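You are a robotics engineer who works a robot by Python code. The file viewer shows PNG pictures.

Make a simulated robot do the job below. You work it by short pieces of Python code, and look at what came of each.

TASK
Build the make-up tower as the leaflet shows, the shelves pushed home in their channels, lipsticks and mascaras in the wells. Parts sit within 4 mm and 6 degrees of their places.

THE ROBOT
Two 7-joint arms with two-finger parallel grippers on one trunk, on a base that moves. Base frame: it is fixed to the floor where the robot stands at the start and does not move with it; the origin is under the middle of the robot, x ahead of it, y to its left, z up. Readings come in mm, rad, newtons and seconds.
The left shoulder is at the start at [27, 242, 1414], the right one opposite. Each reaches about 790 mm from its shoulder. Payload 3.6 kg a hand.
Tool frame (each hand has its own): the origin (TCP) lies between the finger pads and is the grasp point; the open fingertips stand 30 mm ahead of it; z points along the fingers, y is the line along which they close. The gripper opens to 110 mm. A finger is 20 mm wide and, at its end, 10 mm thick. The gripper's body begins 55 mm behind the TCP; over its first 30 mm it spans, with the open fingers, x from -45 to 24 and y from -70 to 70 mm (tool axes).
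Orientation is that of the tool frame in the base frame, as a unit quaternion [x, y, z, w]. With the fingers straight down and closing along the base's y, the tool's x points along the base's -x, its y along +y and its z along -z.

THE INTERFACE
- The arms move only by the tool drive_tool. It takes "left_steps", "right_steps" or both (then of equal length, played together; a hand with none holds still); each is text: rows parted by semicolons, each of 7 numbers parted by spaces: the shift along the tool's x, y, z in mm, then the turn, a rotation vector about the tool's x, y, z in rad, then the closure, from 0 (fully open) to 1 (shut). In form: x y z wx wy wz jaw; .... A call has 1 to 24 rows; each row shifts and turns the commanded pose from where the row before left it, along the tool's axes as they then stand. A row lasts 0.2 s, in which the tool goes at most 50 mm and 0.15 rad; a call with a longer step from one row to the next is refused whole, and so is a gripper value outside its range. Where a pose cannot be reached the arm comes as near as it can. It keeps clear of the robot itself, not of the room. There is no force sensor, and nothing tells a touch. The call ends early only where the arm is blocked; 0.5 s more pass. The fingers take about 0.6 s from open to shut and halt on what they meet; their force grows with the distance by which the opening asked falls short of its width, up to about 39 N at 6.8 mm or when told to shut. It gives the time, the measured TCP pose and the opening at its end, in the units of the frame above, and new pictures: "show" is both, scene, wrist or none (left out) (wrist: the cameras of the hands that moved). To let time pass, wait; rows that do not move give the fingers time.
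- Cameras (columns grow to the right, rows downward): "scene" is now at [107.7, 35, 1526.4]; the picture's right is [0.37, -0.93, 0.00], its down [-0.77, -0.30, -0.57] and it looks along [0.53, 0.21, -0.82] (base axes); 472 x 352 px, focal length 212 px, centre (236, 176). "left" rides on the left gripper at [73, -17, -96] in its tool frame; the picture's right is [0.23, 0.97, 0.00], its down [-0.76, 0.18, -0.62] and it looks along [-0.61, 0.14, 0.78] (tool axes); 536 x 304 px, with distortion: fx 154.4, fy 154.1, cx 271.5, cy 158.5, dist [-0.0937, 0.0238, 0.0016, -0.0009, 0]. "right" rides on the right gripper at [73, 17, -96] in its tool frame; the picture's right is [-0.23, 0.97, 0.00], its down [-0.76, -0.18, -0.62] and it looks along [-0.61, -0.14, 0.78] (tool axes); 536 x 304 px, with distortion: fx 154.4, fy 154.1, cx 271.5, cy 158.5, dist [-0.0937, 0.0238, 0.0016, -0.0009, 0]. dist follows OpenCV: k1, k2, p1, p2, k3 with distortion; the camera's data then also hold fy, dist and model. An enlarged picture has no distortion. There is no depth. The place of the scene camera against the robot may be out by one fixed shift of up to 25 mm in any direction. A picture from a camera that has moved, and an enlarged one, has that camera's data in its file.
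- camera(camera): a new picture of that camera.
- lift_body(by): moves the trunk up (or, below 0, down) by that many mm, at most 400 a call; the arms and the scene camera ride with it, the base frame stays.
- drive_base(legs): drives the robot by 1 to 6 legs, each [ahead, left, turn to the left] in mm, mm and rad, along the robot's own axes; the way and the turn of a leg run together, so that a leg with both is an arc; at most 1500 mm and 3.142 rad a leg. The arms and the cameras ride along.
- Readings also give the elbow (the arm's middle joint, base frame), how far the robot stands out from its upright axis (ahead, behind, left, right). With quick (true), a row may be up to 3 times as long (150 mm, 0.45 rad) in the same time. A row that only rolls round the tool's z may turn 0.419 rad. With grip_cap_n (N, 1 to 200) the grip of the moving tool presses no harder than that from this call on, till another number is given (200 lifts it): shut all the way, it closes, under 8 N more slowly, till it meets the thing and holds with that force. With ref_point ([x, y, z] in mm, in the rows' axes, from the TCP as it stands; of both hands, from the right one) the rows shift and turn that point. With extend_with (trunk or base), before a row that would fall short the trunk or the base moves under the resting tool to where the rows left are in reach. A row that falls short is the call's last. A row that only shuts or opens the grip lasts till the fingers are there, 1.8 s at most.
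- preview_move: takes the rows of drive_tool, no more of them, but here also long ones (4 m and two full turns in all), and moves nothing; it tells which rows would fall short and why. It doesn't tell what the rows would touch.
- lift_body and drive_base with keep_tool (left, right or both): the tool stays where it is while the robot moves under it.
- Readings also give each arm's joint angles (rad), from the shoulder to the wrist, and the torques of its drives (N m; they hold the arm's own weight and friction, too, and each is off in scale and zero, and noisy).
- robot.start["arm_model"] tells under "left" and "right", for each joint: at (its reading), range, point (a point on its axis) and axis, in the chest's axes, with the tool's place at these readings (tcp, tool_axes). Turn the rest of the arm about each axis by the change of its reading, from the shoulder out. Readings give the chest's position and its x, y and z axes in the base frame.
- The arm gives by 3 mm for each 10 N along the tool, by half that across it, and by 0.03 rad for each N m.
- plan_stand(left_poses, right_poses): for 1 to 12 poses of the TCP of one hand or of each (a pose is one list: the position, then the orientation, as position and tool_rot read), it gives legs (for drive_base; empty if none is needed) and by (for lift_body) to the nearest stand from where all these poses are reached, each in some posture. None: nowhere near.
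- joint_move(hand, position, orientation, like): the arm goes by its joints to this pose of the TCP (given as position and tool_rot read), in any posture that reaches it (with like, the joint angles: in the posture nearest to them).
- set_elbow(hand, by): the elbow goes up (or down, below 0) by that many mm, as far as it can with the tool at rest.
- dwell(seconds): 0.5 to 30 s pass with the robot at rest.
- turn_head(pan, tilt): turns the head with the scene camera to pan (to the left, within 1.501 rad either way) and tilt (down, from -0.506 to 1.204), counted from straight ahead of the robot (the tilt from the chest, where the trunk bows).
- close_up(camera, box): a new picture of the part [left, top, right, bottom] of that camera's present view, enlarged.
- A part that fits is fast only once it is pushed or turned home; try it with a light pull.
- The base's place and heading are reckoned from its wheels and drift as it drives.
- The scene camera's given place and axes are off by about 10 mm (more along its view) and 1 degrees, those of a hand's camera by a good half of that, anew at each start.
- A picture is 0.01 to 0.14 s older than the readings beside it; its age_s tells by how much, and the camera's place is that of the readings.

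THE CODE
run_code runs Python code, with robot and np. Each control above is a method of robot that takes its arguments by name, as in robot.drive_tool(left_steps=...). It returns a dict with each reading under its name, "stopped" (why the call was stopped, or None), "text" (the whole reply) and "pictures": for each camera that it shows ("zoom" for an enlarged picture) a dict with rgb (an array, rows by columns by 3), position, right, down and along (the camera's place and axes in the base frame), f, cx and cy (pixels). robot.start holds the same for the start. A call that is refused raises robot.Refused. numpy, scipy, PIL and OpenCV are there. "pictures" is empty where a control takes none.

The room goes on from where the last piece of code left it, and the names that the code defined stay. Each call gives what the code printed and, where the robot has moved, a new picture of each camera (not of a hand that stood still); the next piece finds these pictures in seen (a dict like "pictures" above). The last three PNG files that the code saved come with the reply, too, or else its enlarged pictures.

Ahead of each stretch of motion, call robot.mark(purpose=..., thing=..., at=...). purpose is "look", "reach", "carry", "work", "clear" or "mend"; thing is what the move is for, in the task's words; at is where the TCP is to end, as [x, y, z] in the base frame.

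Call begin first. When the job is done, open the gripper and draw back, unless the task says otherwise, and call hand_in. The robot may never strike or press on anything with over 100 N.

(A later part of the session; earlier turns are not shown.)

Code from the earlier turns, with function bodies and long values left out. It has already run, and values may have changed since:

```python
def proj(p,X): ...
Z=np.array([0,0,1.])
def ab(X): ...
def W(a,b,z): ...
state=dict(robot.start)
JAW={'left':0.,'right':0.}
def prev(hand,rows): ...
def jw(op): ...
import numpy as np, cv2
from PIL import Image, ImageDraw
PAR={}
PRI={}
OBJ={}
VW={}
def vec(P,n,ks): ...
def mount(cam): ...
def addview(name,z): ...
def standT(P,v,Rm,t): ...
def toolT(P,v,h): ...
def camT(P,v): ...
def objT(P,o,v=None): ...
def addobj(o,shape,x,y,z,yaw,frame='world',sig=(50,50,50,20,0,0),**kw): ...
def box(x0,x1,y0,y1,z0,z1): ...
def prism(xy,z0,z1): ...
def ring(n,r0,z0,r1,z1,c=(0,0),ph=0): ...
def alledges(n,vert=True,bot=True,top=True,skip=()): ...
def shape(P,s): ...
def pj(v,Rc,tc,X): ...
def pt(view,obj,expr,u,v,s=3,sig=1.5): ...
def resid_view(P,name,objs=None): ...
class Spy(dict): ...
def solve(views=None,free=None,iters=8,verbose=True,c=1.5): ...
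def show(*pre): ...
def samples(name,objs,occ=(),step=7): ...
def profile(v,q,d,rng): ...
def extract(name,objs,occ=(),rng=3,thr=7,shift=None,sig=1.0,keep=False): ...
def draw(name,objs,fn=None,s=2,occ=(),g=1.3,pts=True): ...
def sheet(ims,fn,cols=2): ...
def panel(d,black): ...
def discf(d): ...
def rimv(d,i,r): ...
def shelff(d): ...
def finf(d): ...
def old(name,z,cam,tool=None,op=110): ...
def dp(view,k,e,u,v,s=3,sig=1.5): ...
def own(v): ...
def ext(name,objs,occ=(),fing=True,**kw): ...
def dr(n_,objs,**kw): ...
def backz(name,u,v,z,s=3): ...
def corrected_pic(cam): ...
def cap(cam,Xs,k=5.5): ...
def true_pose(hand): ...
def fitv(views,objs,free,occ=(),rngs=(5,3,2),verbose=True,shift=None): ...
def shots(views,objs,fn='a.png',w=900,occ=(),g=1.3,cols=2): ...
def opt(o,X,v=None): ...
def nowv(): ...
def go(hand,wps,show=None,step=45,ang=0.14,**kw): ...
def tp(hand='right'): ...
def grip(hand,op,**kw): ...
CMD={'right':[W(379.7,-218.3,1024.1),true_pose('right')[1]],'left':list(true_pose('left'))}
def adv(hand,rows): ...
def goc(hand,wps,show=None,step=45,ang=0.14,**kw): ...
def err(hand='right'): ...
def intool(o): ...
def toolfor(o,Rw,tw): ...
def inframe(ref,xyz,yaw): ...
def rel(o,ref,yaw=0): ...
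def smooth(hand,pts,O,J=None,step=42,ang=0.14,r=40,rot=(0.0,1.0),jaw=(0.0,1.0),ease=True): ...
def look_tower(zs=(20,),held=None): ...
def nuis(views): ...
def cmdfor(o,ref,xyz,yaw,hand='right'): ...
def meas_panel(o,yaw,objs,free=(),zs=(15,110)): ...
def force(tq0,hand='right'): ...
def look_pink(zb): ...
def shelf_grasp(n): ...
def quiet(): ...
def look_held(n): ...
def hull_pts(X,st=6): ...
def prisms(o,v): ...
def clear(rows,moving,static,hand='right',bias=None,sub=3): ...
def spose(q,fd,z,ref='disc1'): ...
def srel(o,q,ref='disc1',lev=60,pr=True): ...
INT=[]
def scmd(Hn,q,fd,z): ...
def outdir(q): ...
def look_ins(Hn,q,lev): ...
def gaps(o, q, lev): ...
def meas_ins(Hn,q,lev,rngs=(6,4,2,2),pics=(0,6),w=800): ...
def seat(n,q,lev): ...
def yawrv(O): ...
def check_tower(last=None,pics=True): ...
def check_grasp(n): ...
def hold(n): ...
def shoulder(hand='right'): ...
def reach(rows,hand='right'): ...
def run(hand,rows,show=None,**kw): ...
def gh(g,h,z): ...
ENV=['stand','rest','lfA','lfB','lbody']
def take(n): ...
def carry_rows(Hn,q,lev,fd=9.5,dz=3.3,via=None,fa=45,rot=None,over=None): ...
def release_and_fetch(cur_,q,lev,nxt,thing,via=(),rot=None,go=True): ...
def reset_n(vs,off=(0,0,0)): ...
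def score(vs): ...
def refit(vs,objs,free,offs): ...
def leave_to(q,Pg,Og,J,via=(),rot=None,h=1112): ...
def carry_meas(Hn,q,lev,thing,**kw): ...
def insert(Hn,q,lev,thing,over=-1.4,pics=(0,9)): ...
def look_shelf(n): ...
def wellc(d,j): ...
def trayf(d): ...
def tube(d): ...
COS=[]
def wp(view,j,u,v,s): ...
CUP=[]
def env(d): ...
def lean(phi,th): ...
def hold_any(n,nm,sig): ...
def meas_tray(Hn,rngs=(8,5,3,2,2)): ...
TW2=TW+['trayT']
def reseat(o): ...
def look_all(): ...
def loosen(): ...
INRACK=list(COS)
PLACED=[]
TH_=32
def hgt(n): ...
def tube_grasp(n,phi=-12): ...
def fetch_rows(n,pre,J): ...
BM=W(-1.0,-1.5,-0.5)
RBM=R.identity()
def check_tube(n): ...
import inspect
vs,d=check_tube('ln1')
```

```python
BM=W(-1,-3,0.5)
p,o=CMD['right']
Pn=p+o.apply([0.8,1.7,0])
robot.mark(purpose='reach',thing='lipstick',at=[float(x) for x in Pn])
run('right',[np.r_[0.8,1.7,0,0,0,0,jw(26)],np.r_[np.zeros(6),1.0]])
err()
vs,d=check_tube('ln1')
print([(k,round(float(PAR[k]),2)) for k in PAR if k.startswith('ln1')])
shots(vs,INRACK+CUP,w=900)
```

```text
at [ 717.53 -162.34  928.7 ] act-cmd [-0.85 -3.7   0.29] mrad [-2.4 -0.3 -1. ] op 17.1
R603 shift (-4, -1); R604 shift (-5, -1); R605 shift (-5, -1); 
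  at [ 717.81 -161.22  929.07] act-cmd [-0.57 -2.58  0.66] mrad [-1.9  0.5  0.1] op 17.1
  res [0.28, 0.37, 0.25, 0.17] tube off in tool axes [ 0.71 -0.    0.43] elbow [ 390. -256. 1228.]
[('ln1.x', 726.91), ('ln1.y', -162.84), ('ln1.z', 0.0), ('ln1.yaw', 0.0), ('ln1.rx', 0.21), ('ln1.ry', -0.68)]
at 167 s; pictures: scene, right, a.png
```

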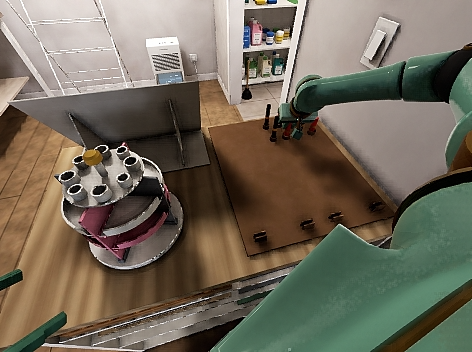

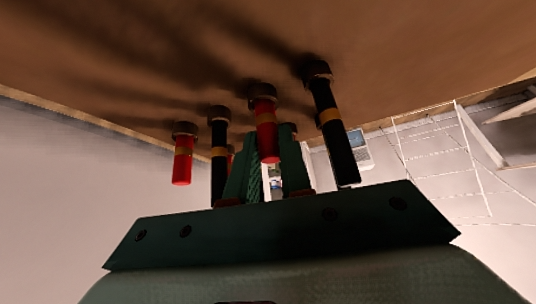

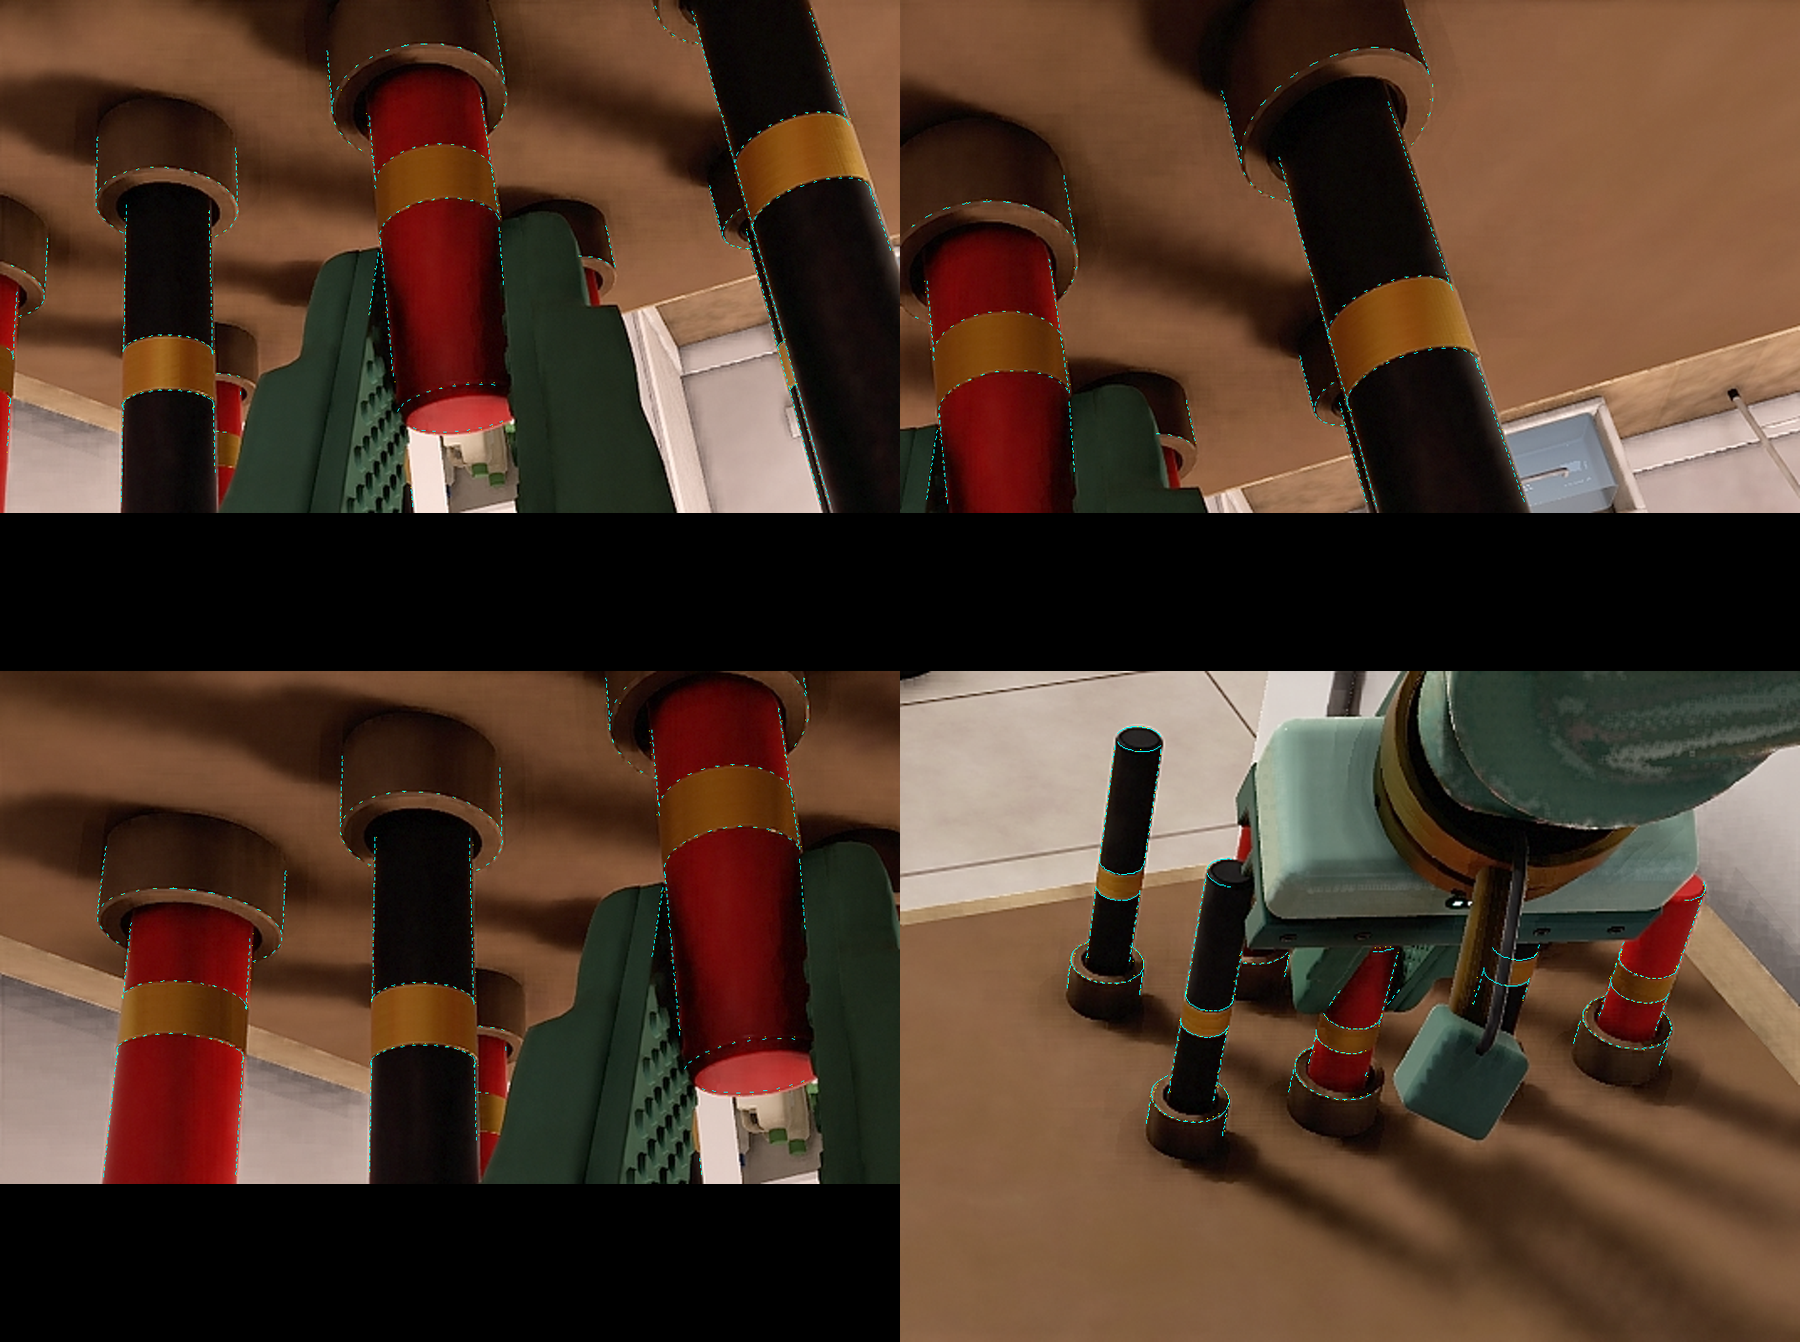

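```python
def take(n):
    Hn=hold_any(n,n+'H',(1,1,1,0,1.5,1.5));INRACK.remove(n);return Hn
def wellxyz(j,dz=0):
    a=np.radians(22.5+45*j);return np.r_[wellc(shape(PAR,'tray')[3],j)[:2],3.7+dz]
Hn=take('ln1')
print([wellxyz(j).round(2) for j in range(2)], [ab(opt('trayT',wellxyz(j))).round(1) for j in range(8)])
def place_pose(Hn,j,phi,dz):
    return toolfor(Hn,*inframe('trayT',wellxyz(j,dz),phi+12+16.46))
BT=W(-1.5,0,-1.5)
def carry_rows(Hn,j,phi,zc,dz=26,up=135,via=(600,10)):
    p,o=CMD['right'];Pd,Od=place_pose(Hn,j,phi,dz);Pd=Pd-BT
    top=Pd.copy();top[2]=zc
    d=top-W(via[0],via[1],zc)
    return smooth('right',[p+Z*up,W(via[0],via[1],zc),top,Pd],Od,None,r=[75,110,40],rot=(0.14,0.8)),Pd
rows,Pd=carry_rows(Hn,0,50,1185)
print(len(rows),ab(Pd));reach(rows)
_=clear(rows,[Hn,'rfA','rfB','rbody'],TW2+INT+INRACK+PLACED+ENV)
print(prev('right',rows))
print('scene cam',ab(corrected_pic('scene')['position']))
quiet()
```

```text
[array([49.98, 20.7 ,  3.7 ]), array([20.7 , 49.98,  3.7 ])] [array([ 547. ,  361.4, 1055.9]), array([ 527.3,  397.8, 1055.9]), array([ 487.6,  409.5, 1056. ]), array([ 451.2,  389.7, 1056.1]), array([ 439.4,  350. , 1056.1]), array([ 459.2,  313.6, 1056.1]), array([ 498.9,  301.9, 1056. ]), array([ 535.3,  321.7, 1055.9])]
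19 [ 543.232  355.065 1154.516]
  wrist dist [476, 466, 454, 438, 417, 394, 372, 355, 342, 335, 333, 337, 346, 359, 375, 391, 411, 424, 424]
  clear ln1H [6, 30, 28, 20, 42, 69, 91, 111, 115, 77, 69, 75, 82, 87, 59, 40, 35, 19, 10]
  clear rfA [22, 22, 29, 43, 73, 107, 130, 139, 96, 82, 80, 83, 77, 79, 80, 58, 58, 40, 35]
  clear rfB [15, 16, 19, 34, 73, 107, 131, 111, 78, 77, 85, 83, 82, 85, 62, 58, 34, 32, 27]
  clear rbody [24, 39, 71, 107, 135, 160, 124, 121, 133, 145, 151, 148, 144, 123, 111, 111, 99, 84, 70]
every row is in reach
scene cam [ 171.42   183.863 1364.638]
at 167 s; pictures: scene, q.png
```

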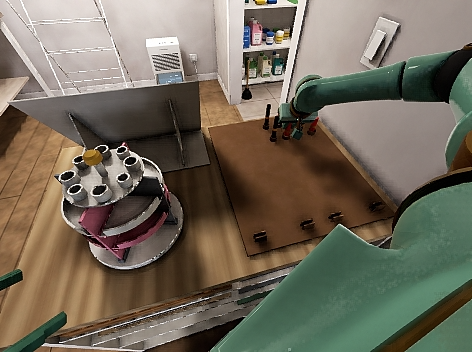

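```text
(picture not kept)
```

```python
PHI=62
rows,Pd=carry_rows(Hn,0,PHI,1188)
reach(rows);res=clear(rows,[Hn,'rfA','rfB','rbody'],TW2+INT+INRACK+PLACED+ENV);print(prev('right',rows))
assert min(v[1:-1].min() for v in res.values())>12
robot.mark(purpose='carry',thing='lipstick',at=[float(x) for x in Pd])
run('right',rows)
err()
def views_well(Hn,j):
    w=opt('trayT',wellxyz(j,22))
    return cap('right',[(w,5.5),(opt(Hn,[0,0,35]),3.5),(opt('trayT',[0,0,15]),3)])+cap('scene',[(w+Z*20,6),(opt('trayT',[0,0,15]),4.5)])
vs=views_well(Hn,0)
shots(vs[:4],TW2+[Hn],w=900)
```

```text
wrist dist [475, 466, 454, 438, 418, 395, 375, 359, 347, 341, 340, 345, 355, 369, 385, 400, 418, 429, 428]
  clear ln1H [6, 30, 28, 20, 42, 70, 93, 113, 115, 76, 69, 77, 82, 85, 57, 43, 36, 19, 10]
  clear rfA [22, 22, 29, 43, 73, 106, 127, 128, 85, 86, 80, 80, 77, 80, 80, 61, 59, 43, 36]
  clear rfB [15, 16, 19, 34, 73, 107, 132, 102, 81, 80, 88, 83, 85, 87, 71, 58, 35, 28, 22]
  clear rbody [24, 39, 71, 108, 136, 156, 119, 125, 135, 146, 148, 152, 145, 122, 111, 111, 105, 88, 75]
every row is in reach
  at [ 544.81  350.23 1153.7 ] act-cmd [ 0.12 -3.83 -0.81] mrad [ 5.9 -0.6  1.7] op 17.1
at 171 s; pictures: scene, right, a.png
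```

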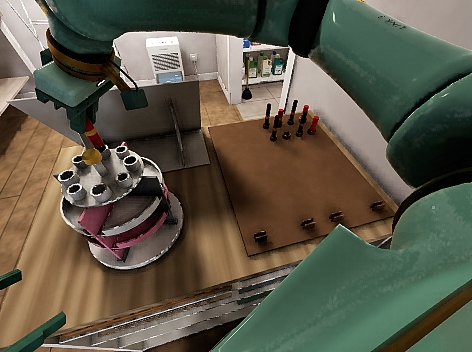

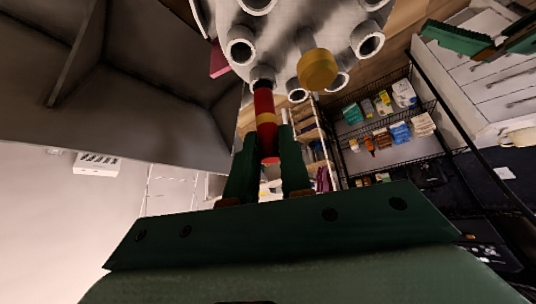

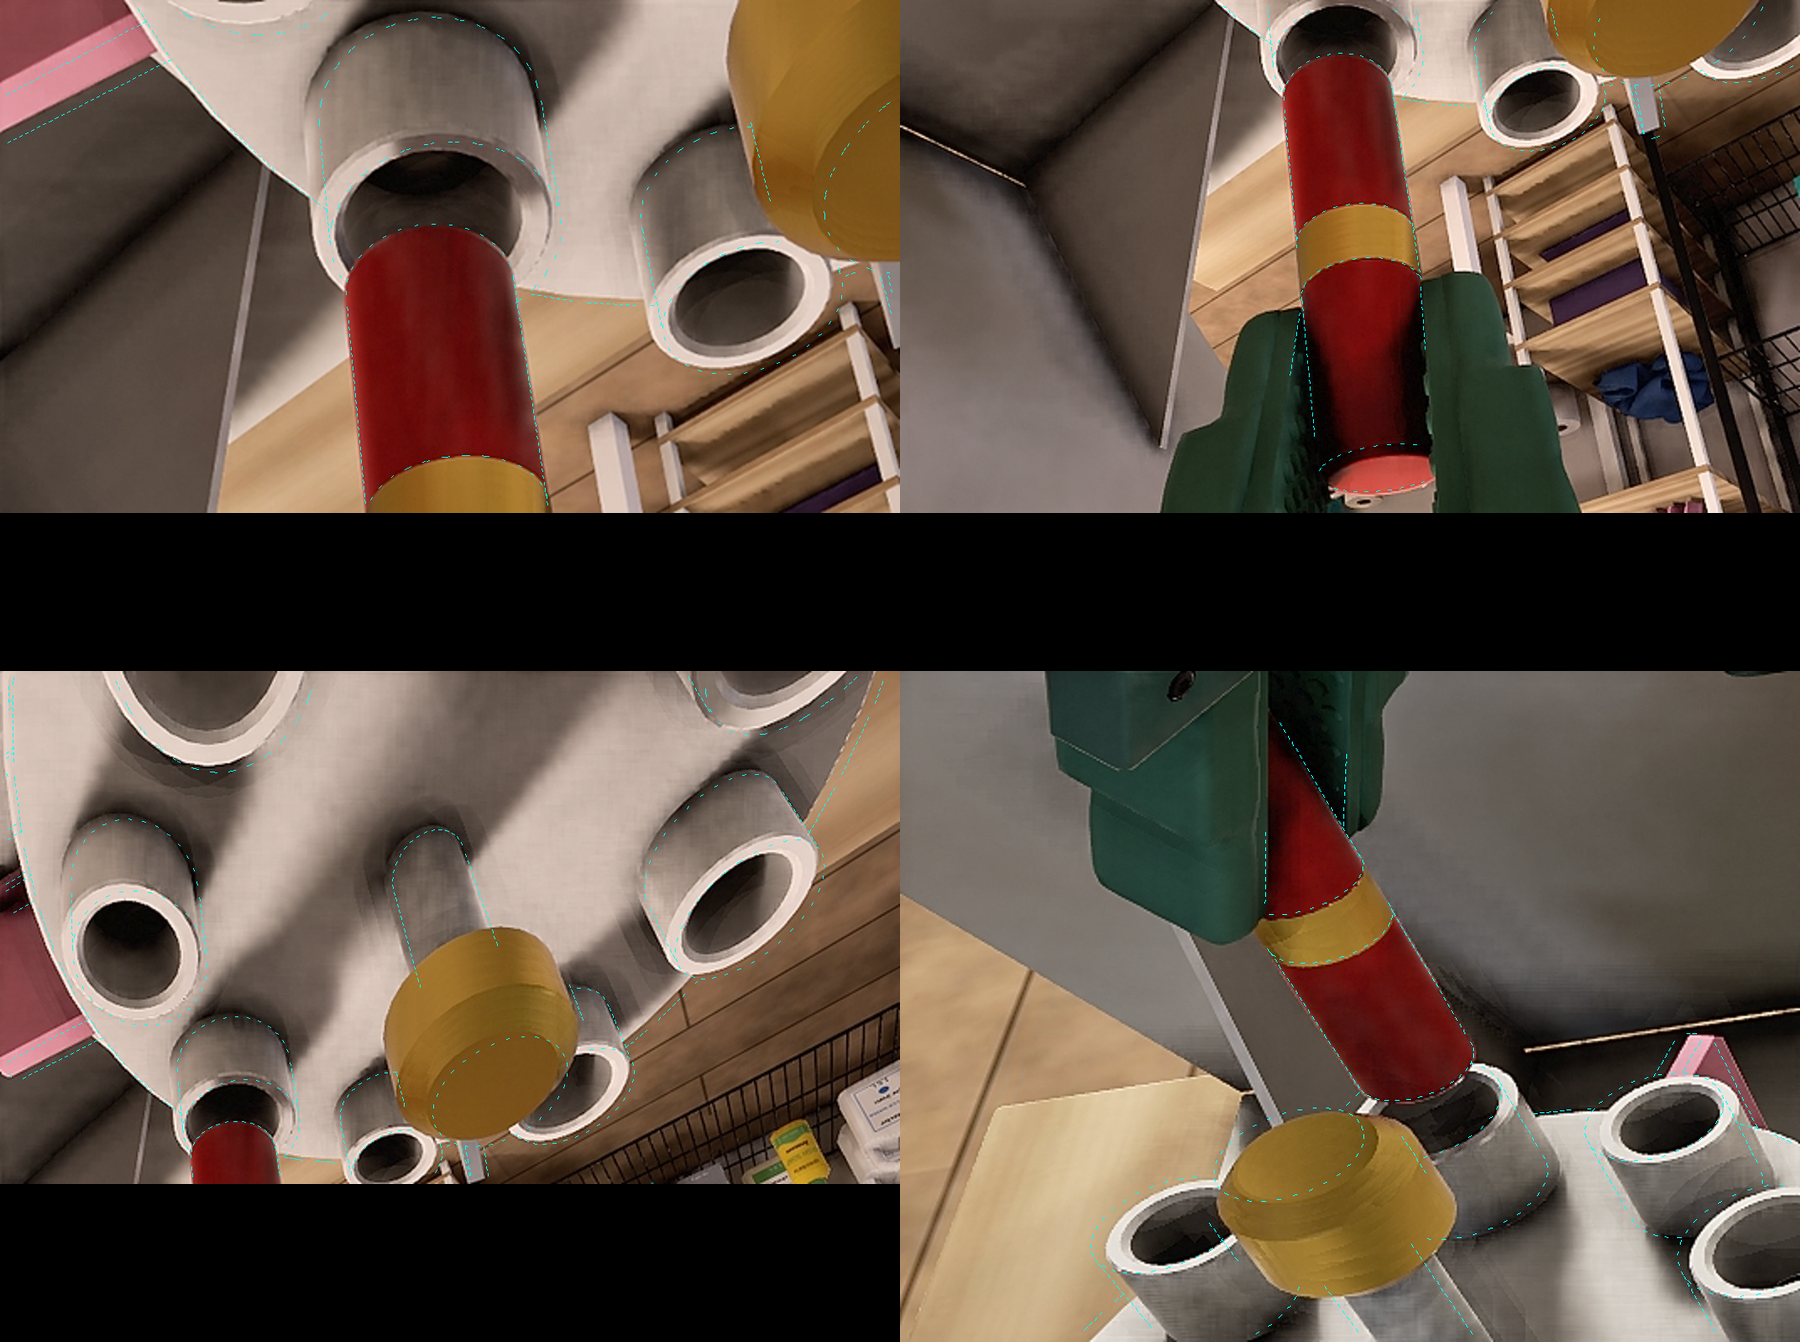

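```python
def fit_well(vs,Hn,j,phi=None):
    objs=['trayT',Hn]+PLACED
    for i,rng in enumerate((8,6,4,3,2)):
        for n_ in vs: ext(n_,objs,occ=['blackT','pinkT'],rng=rng,sig=1.3,fing=i>1)
        solve(vs,free=['n_']+([Hn+'.'] if i>=1 else []),iters=4,verbose=False,c=max(.8,rng/3))
    print('  res',[round(float(np.median(abs(resid_view(PAR,n_)))),2) for n_ in vs]);err()
    return off_well(Hn,j)
def off_well(Hn,j):
    Ro,to=objT(PAR,Hn,nowv());d=ab(to-opt('trayT',wellxyz(j)));ax=ab(Ro[:,2])
    print('  bottom-wellfloor (a,b,z)',d.round(2),'tilt deg (a,b)',np.degrees(ax[:2]).round(2),'in hand',[round(float(PAR[Hn+'.'+k]-PRI[Hn+'.'+k][0]),2) for k in('x','y','z','rx','ry')]);return d,ax
d,ax=fit_well(vs,Hn,0)
shots(vs[:4],['trayT',Hn],w=900,occ=['blackT','pinkT'])
```

```text
res [0.35, 0.31, 0.33, 0.24, 0.29]
  at [ 543.18  351.67 1154.76] act-cmd [-1.5  -2.39  0.25] mrad [4.4 1.2 3. ] op 17.1
  bottom-wellfloor (a,b,z) [ 0.07 -2.2  27.94] tilt deg (a,b) [-0.28 -0.02] in hand [-0.11, -0.16, 0.16, -0.52, 0.04]
at 171 s; pictures: a.png
```

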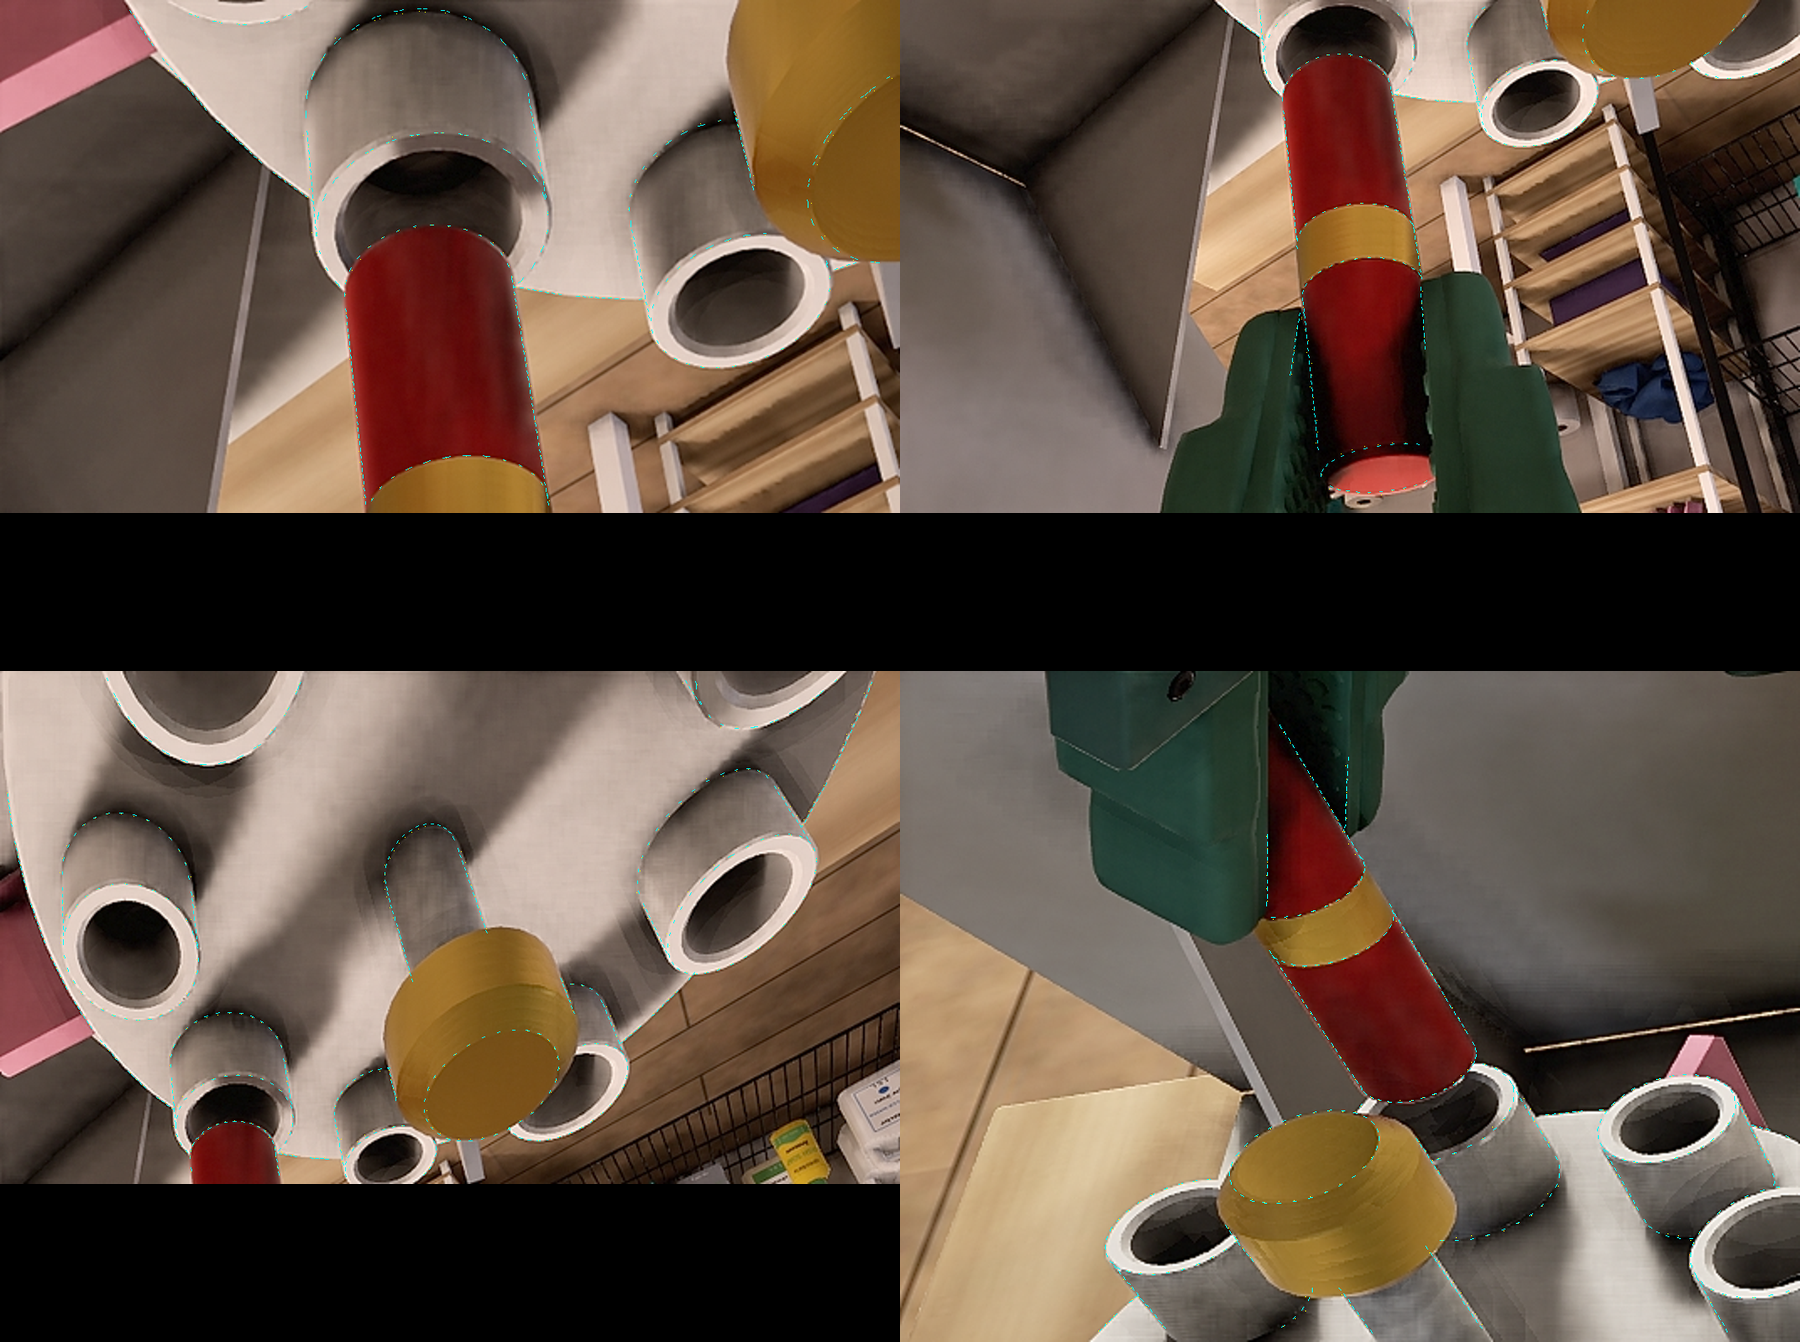

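```python
p,o=CMD['right'];Pn=p+W(-d[0],-d[1]+0.2,-7.5)
goc('right',[(Pn,o,None)])
vs=views_well(Hn,0);d,ax=fit_well(vs,Hn,0)
shots([vs[0],vs[3]],['trayT',Hn],w=900,occ=['blackT','pinkT'])
```

```text
res [0.28, 0.27, 0.33, 0.22, 0.27]
  at [ 543.43  354.43 1146.71] act-cmd [-1.18 -2.03 -0.31] mrad [4.1 1.3 1. ] op 17.1
  bottom-wellfloor (a,b,z) [ 0.38  0.5  19.78] tilt deg (a,b) [-0.26  0.17] in hand [-0.13, -0.21, 0.07, -0.55, 0.21]
at 172 s; pictures: scene, right, a.png
```

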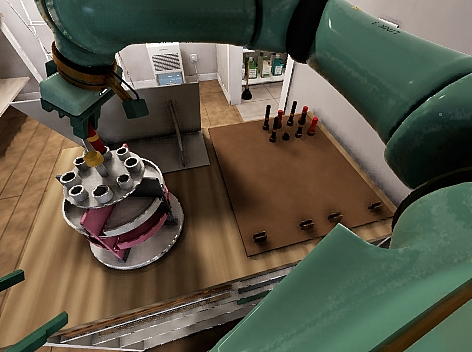

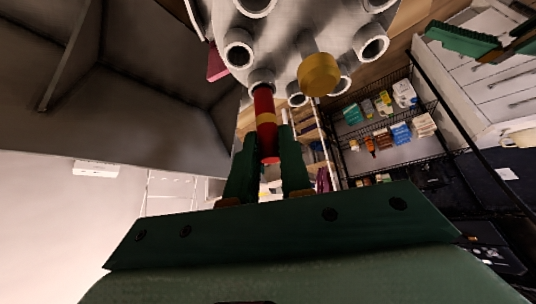

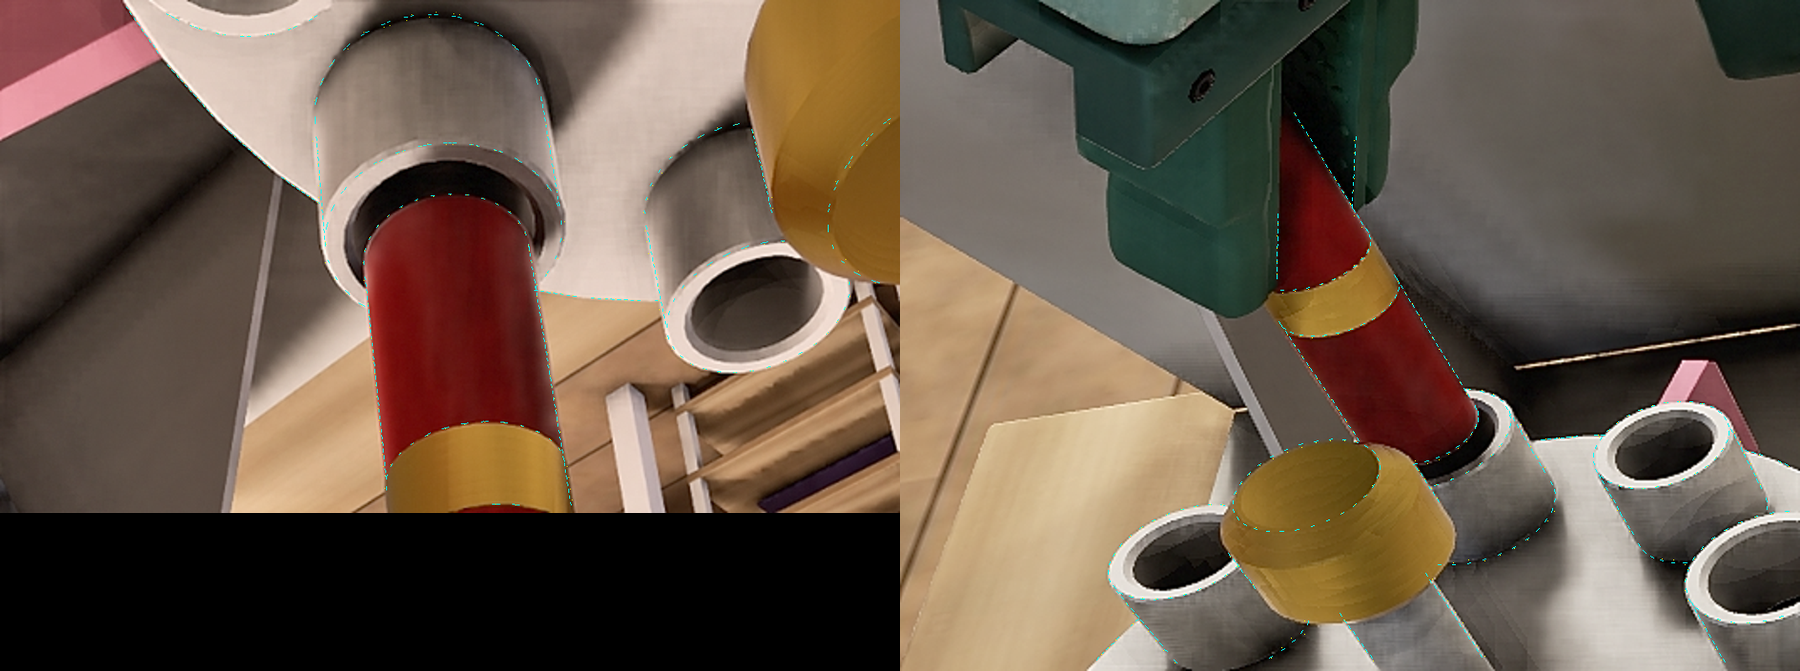

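```python
tq0=np.array(state['right_joint torques'])
p,o=CMD['right'];Pn=p+W(-d[0],-d[1],-d[2]-0.3)
goc('right',[(Pn,o,None,8)])
force(tq0)
vs=views_well(Hn,0);d,ax=fit_well(vs,Hn,0)
shots([vs[0],vs[3]],['trayT',Hn],w=900,occ=['blackT','pinkT'])
```

```text
hand pushes (a,b,z) N [-2.3 -1.4 -4.5] Nm [ 0.34 -0.5  -0.22]
  res [0.28, 0.27, 0.39, 0.28, 0.27]
  at [ 542.75  353.99 1128.67] act-cmd [-1.49 -1.95  1.74] mrad [3.4 0.4 0.3] op 17.1
  bottom-wellfloor (a,b,z) [-0.17  0.09  1.91] tilt deg (a,b) [-0.4  -0.16] in hand [-0.04, -0.26, 0.23, -0.53, -0.16]
at 173 s; pictures: scene, right, a.png
```

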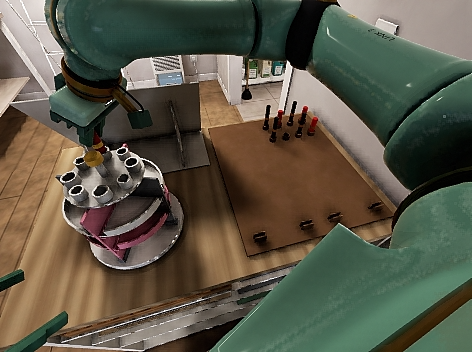

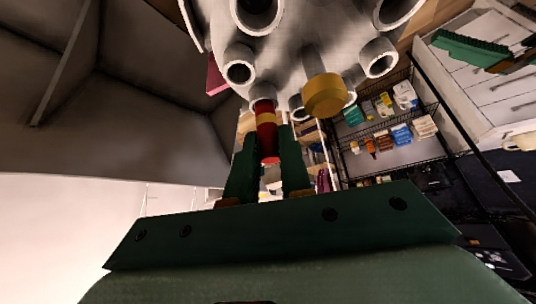

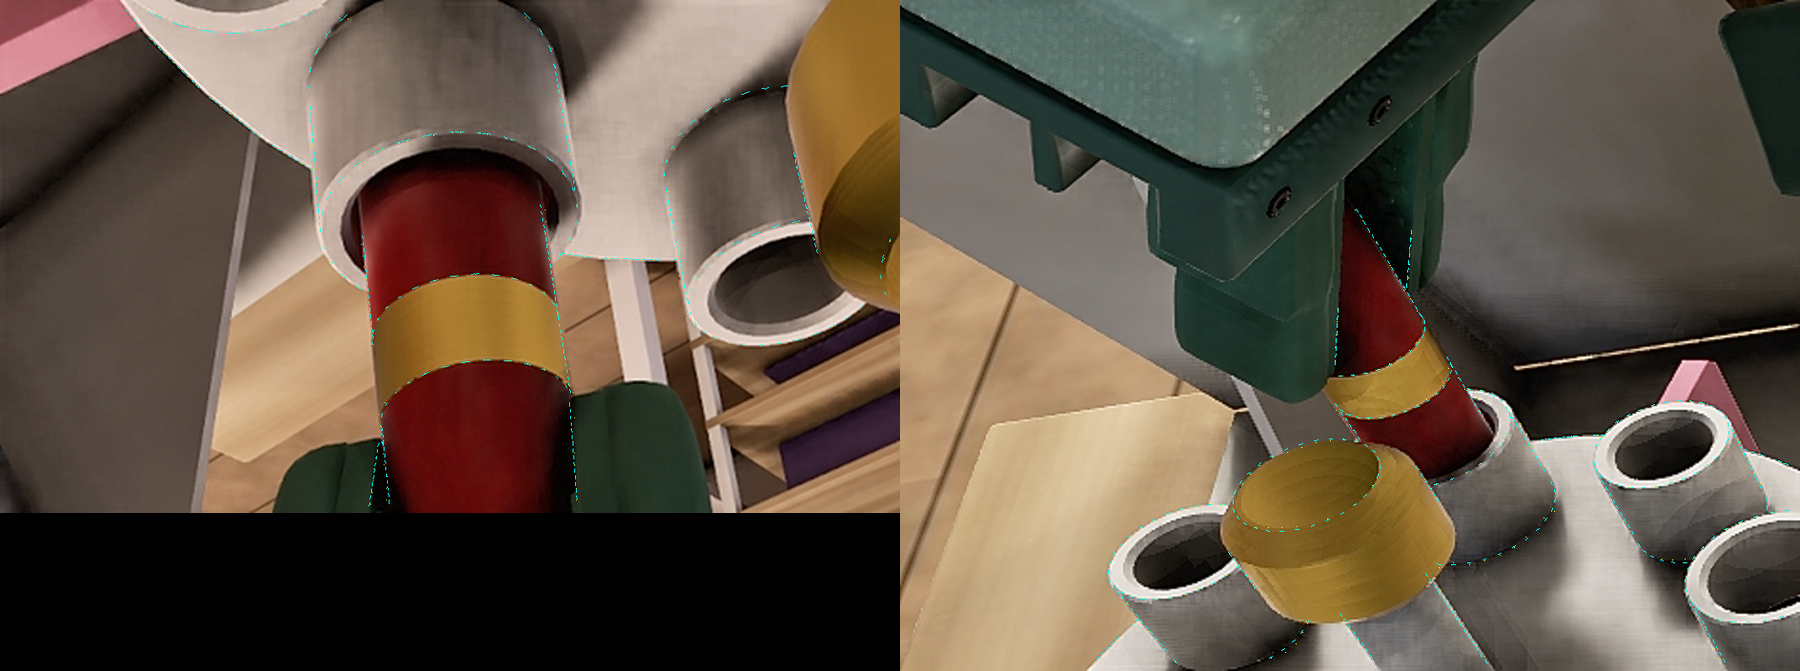

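```python
v2=cap('right',[(opt('trayT',wellxyz(6,10)),5.5),(opt('trayT',wellxyz(7,10)),6),(opt('trayT',wellxyz(5,10)),5.5)])
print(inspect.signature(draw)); 
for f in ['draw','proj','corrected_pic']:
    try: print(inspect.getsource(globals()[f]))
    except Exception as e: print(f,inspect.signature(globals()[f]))
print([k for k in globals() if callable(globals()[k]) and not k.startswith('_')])
shots(v2,None,w=900,g=2.2)
```

```text
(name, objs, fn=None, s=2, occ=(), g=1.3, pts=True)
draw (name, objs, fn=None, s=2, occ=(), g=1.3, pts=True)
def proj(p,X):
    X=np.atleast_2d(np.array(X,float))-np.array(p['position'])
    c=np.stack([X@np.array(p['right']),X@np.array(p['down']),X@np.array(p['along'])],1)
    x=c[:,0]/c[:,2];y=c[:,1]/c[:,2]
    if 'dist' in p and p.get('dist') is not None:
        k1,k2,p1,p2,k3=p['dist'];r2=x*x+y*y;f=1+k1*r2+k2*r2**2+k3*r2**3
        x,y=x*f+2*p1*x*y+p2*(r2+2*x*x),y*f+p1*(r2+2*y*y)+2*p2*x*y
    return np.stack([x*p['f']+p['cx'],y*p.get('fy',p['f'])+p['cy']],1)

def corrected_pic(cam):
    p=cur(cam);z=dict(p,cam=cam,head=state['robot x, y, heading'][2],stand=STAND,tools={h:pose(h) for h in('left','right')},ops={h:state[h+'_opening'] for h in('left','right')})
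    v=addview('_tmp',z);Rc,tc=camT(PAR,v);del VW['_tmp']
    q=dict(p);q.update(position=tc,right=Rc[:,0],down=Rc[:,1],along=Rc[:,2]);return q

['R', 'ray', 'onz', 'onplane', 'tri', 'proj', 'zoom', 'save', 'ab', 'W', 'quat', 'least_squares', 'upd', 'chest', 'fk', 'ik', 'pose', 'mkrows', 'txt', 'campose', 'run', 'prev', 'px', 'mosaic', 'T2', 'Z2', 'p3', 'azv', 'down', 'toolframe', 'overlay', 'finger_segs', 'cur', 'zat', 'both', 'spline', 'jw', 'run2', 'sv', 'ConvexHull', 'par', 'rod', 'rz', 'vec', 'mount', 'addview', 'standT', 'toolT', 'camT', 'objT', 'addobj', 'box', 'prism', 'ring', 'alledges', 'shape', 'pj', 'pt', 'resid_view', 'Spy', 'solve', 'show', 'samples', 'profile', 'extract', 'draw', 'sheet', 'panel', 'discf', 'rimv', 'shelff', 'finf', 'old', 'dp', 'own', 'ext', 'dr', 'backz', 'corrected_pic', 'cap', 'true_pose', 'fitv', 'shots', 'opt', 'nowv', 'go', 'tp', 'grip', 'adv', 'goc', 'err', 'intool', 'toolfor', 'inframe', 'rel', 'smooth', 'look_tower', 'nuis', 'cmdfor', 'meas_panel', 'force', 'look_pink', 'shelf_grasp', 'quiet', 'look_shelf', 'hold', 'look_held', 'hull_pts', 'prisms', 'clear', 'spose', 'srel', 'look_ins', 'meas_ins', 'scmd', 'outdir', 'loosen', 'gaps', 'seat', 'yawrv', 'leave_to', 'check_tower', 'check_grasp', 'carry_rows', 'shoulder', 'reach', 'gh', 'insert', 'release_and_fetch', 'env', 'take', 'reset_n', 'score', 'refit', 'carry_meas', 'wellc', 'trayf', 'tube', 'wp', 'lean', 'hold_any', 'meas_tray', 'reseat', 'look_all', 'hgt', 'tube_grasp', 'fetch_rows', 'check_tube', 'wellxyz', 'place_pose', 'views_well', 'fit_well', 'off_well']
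at 173 s; pictures: a.png
```

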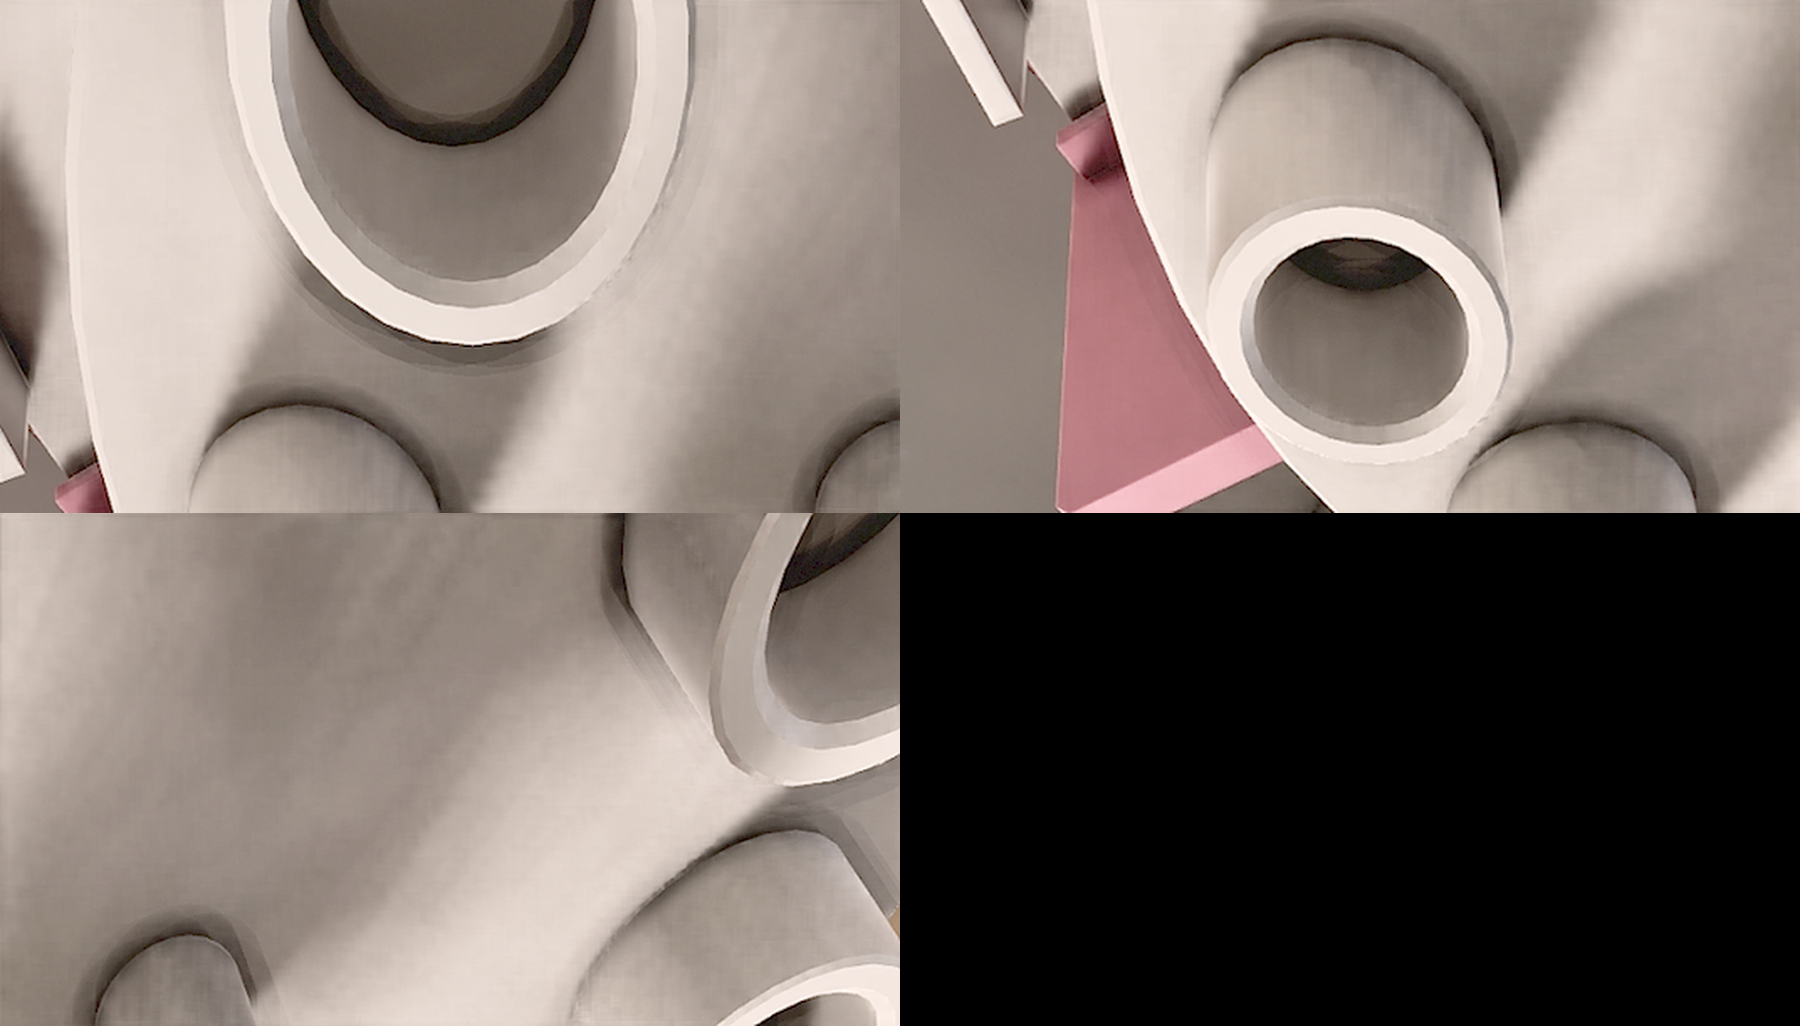

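```python
from PIL import ImageDraw
def vproj(n_,X):
    v=VW[n_];Rc,tc=camT(PAR,v);q=dict(v);q.update(position=tc,right=Rc[:,0],down=Rc[:,1],along=Rc[:,2]);q.pop('dist',None);return proj(q,X)
ims=[]
for n_,j,r_ in((v2[0],6,10.0),(v2[1],7,8.0)):
    im=Image.fromarray((255*(VW[n_]['rgb']/255.)**(1/2.0)).astype(np.uint8));s=950/im.size[0];im=im.resize((950,int(im.size[1]*s)),Image.LANCZOS);D_=ImageDraw.Draw(im)
    t=np.linspace(0,2*np.pi,60)
    for dz,col,rr in((0,'red',r_),(2,'lime',r_),(17.5,'cyan',r_),(18.5,'yellow',r_+1)):
        X=opt('trayT',wellxyz(j,dz)+np.c_[rr*np.cos(t),rr*np.sin(t),0*t]);u=(vproj(n_,X)+0.5)*s
        for a,b in u: D_.ellipse([a-1,b-1,a+1,b+1],fill=col)
    ims.append(im)
sheet(ims,'a.png',2)
```

```text
at 173 s; pictures: a.png
```

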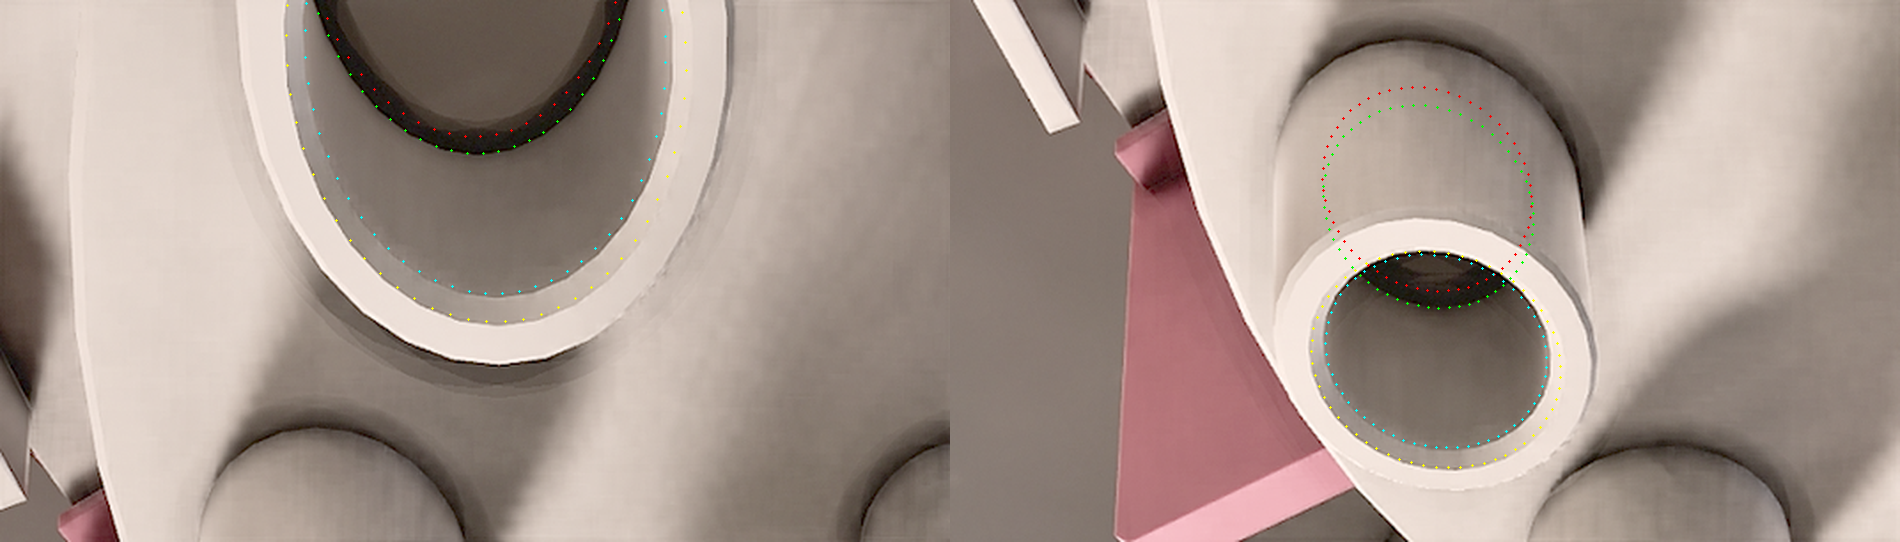

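```python
def wellxyz(j,dz=0):
    return np.r_[wellc(shape(PAR,'tray')[3],j)[:2],5.65+dz]
def put(Hn,j):
    nm=Hn[:-1]+'P';addobj(nm,OBJ[Hn]['shape'],*wellxyz(j),0,frame='trayT',sig=(.6,.6,2,0,2,2));PLACED.append(nm);return nm
put(Hn,0);print(ab(opt(PLACED[-1],[0,0,0])))
def go_rows(n,zc,op=35,via=(600,10)):
    p,o=CMD['right'];Pg,Og=tube_grasp(n)
    return smooth('right',[np.r_[p[:2],zc],W(via[0],via[1],zc-10),Pg+Z*105-BM,Pg+Z*30-BM,Pg-BM],RBM*Og,jw(op),r=[26,120,60,14],rot=(0.12,0.75)),Pg
JAW0=JAW['right'];JAW['right']=jw(35)
op0=state['right_opening'];state['right_opening']=35
rows,Pg=go_rows('lf1',1185);print(len(rows));reach(rows)
res=clear(rows,['rfA','rfB','rbody'],TW2+INT+INRACK+PLACED+ENV,bias=BM);print(prev('right',rows))
JAW['right']=JAW0;state['right_opening']=op0;quiet()
```

```text
[ 547.048  361.394 1057.815]
20
  wrist dist [429, 430, 411, 388, 368, 352, 340, 332, 332, 340, 355, 376, 403, 433, 465, 497, 525, 538, 547, 552]
  clear rfA [9, 11, 26, 49, 77, 74, 72, 78, 74, 76, 106, 144, 121, 89, 61, 55, 32, 15, 9, 8]
  clear rfB [8, 7, 23, 33, 54, 76, 82, 80, 81, 70, 71, 105, 121, 89, 61, 60, 23, 10, 9, 8]
  clear rbody [49, 65, 88, 94, 102, 113, 139, 141, 147, 139, 122, 106, 121, 143, 129, 106, 70, 41, 17, 4]
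every row is in reach
at 173 s; pictures: scene, q.png
```

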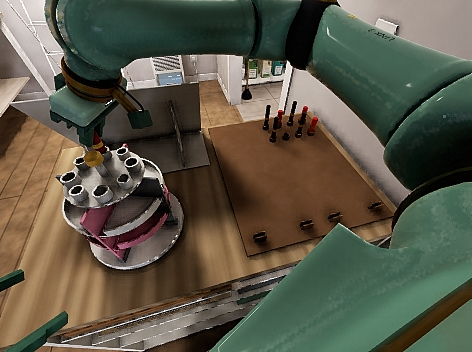

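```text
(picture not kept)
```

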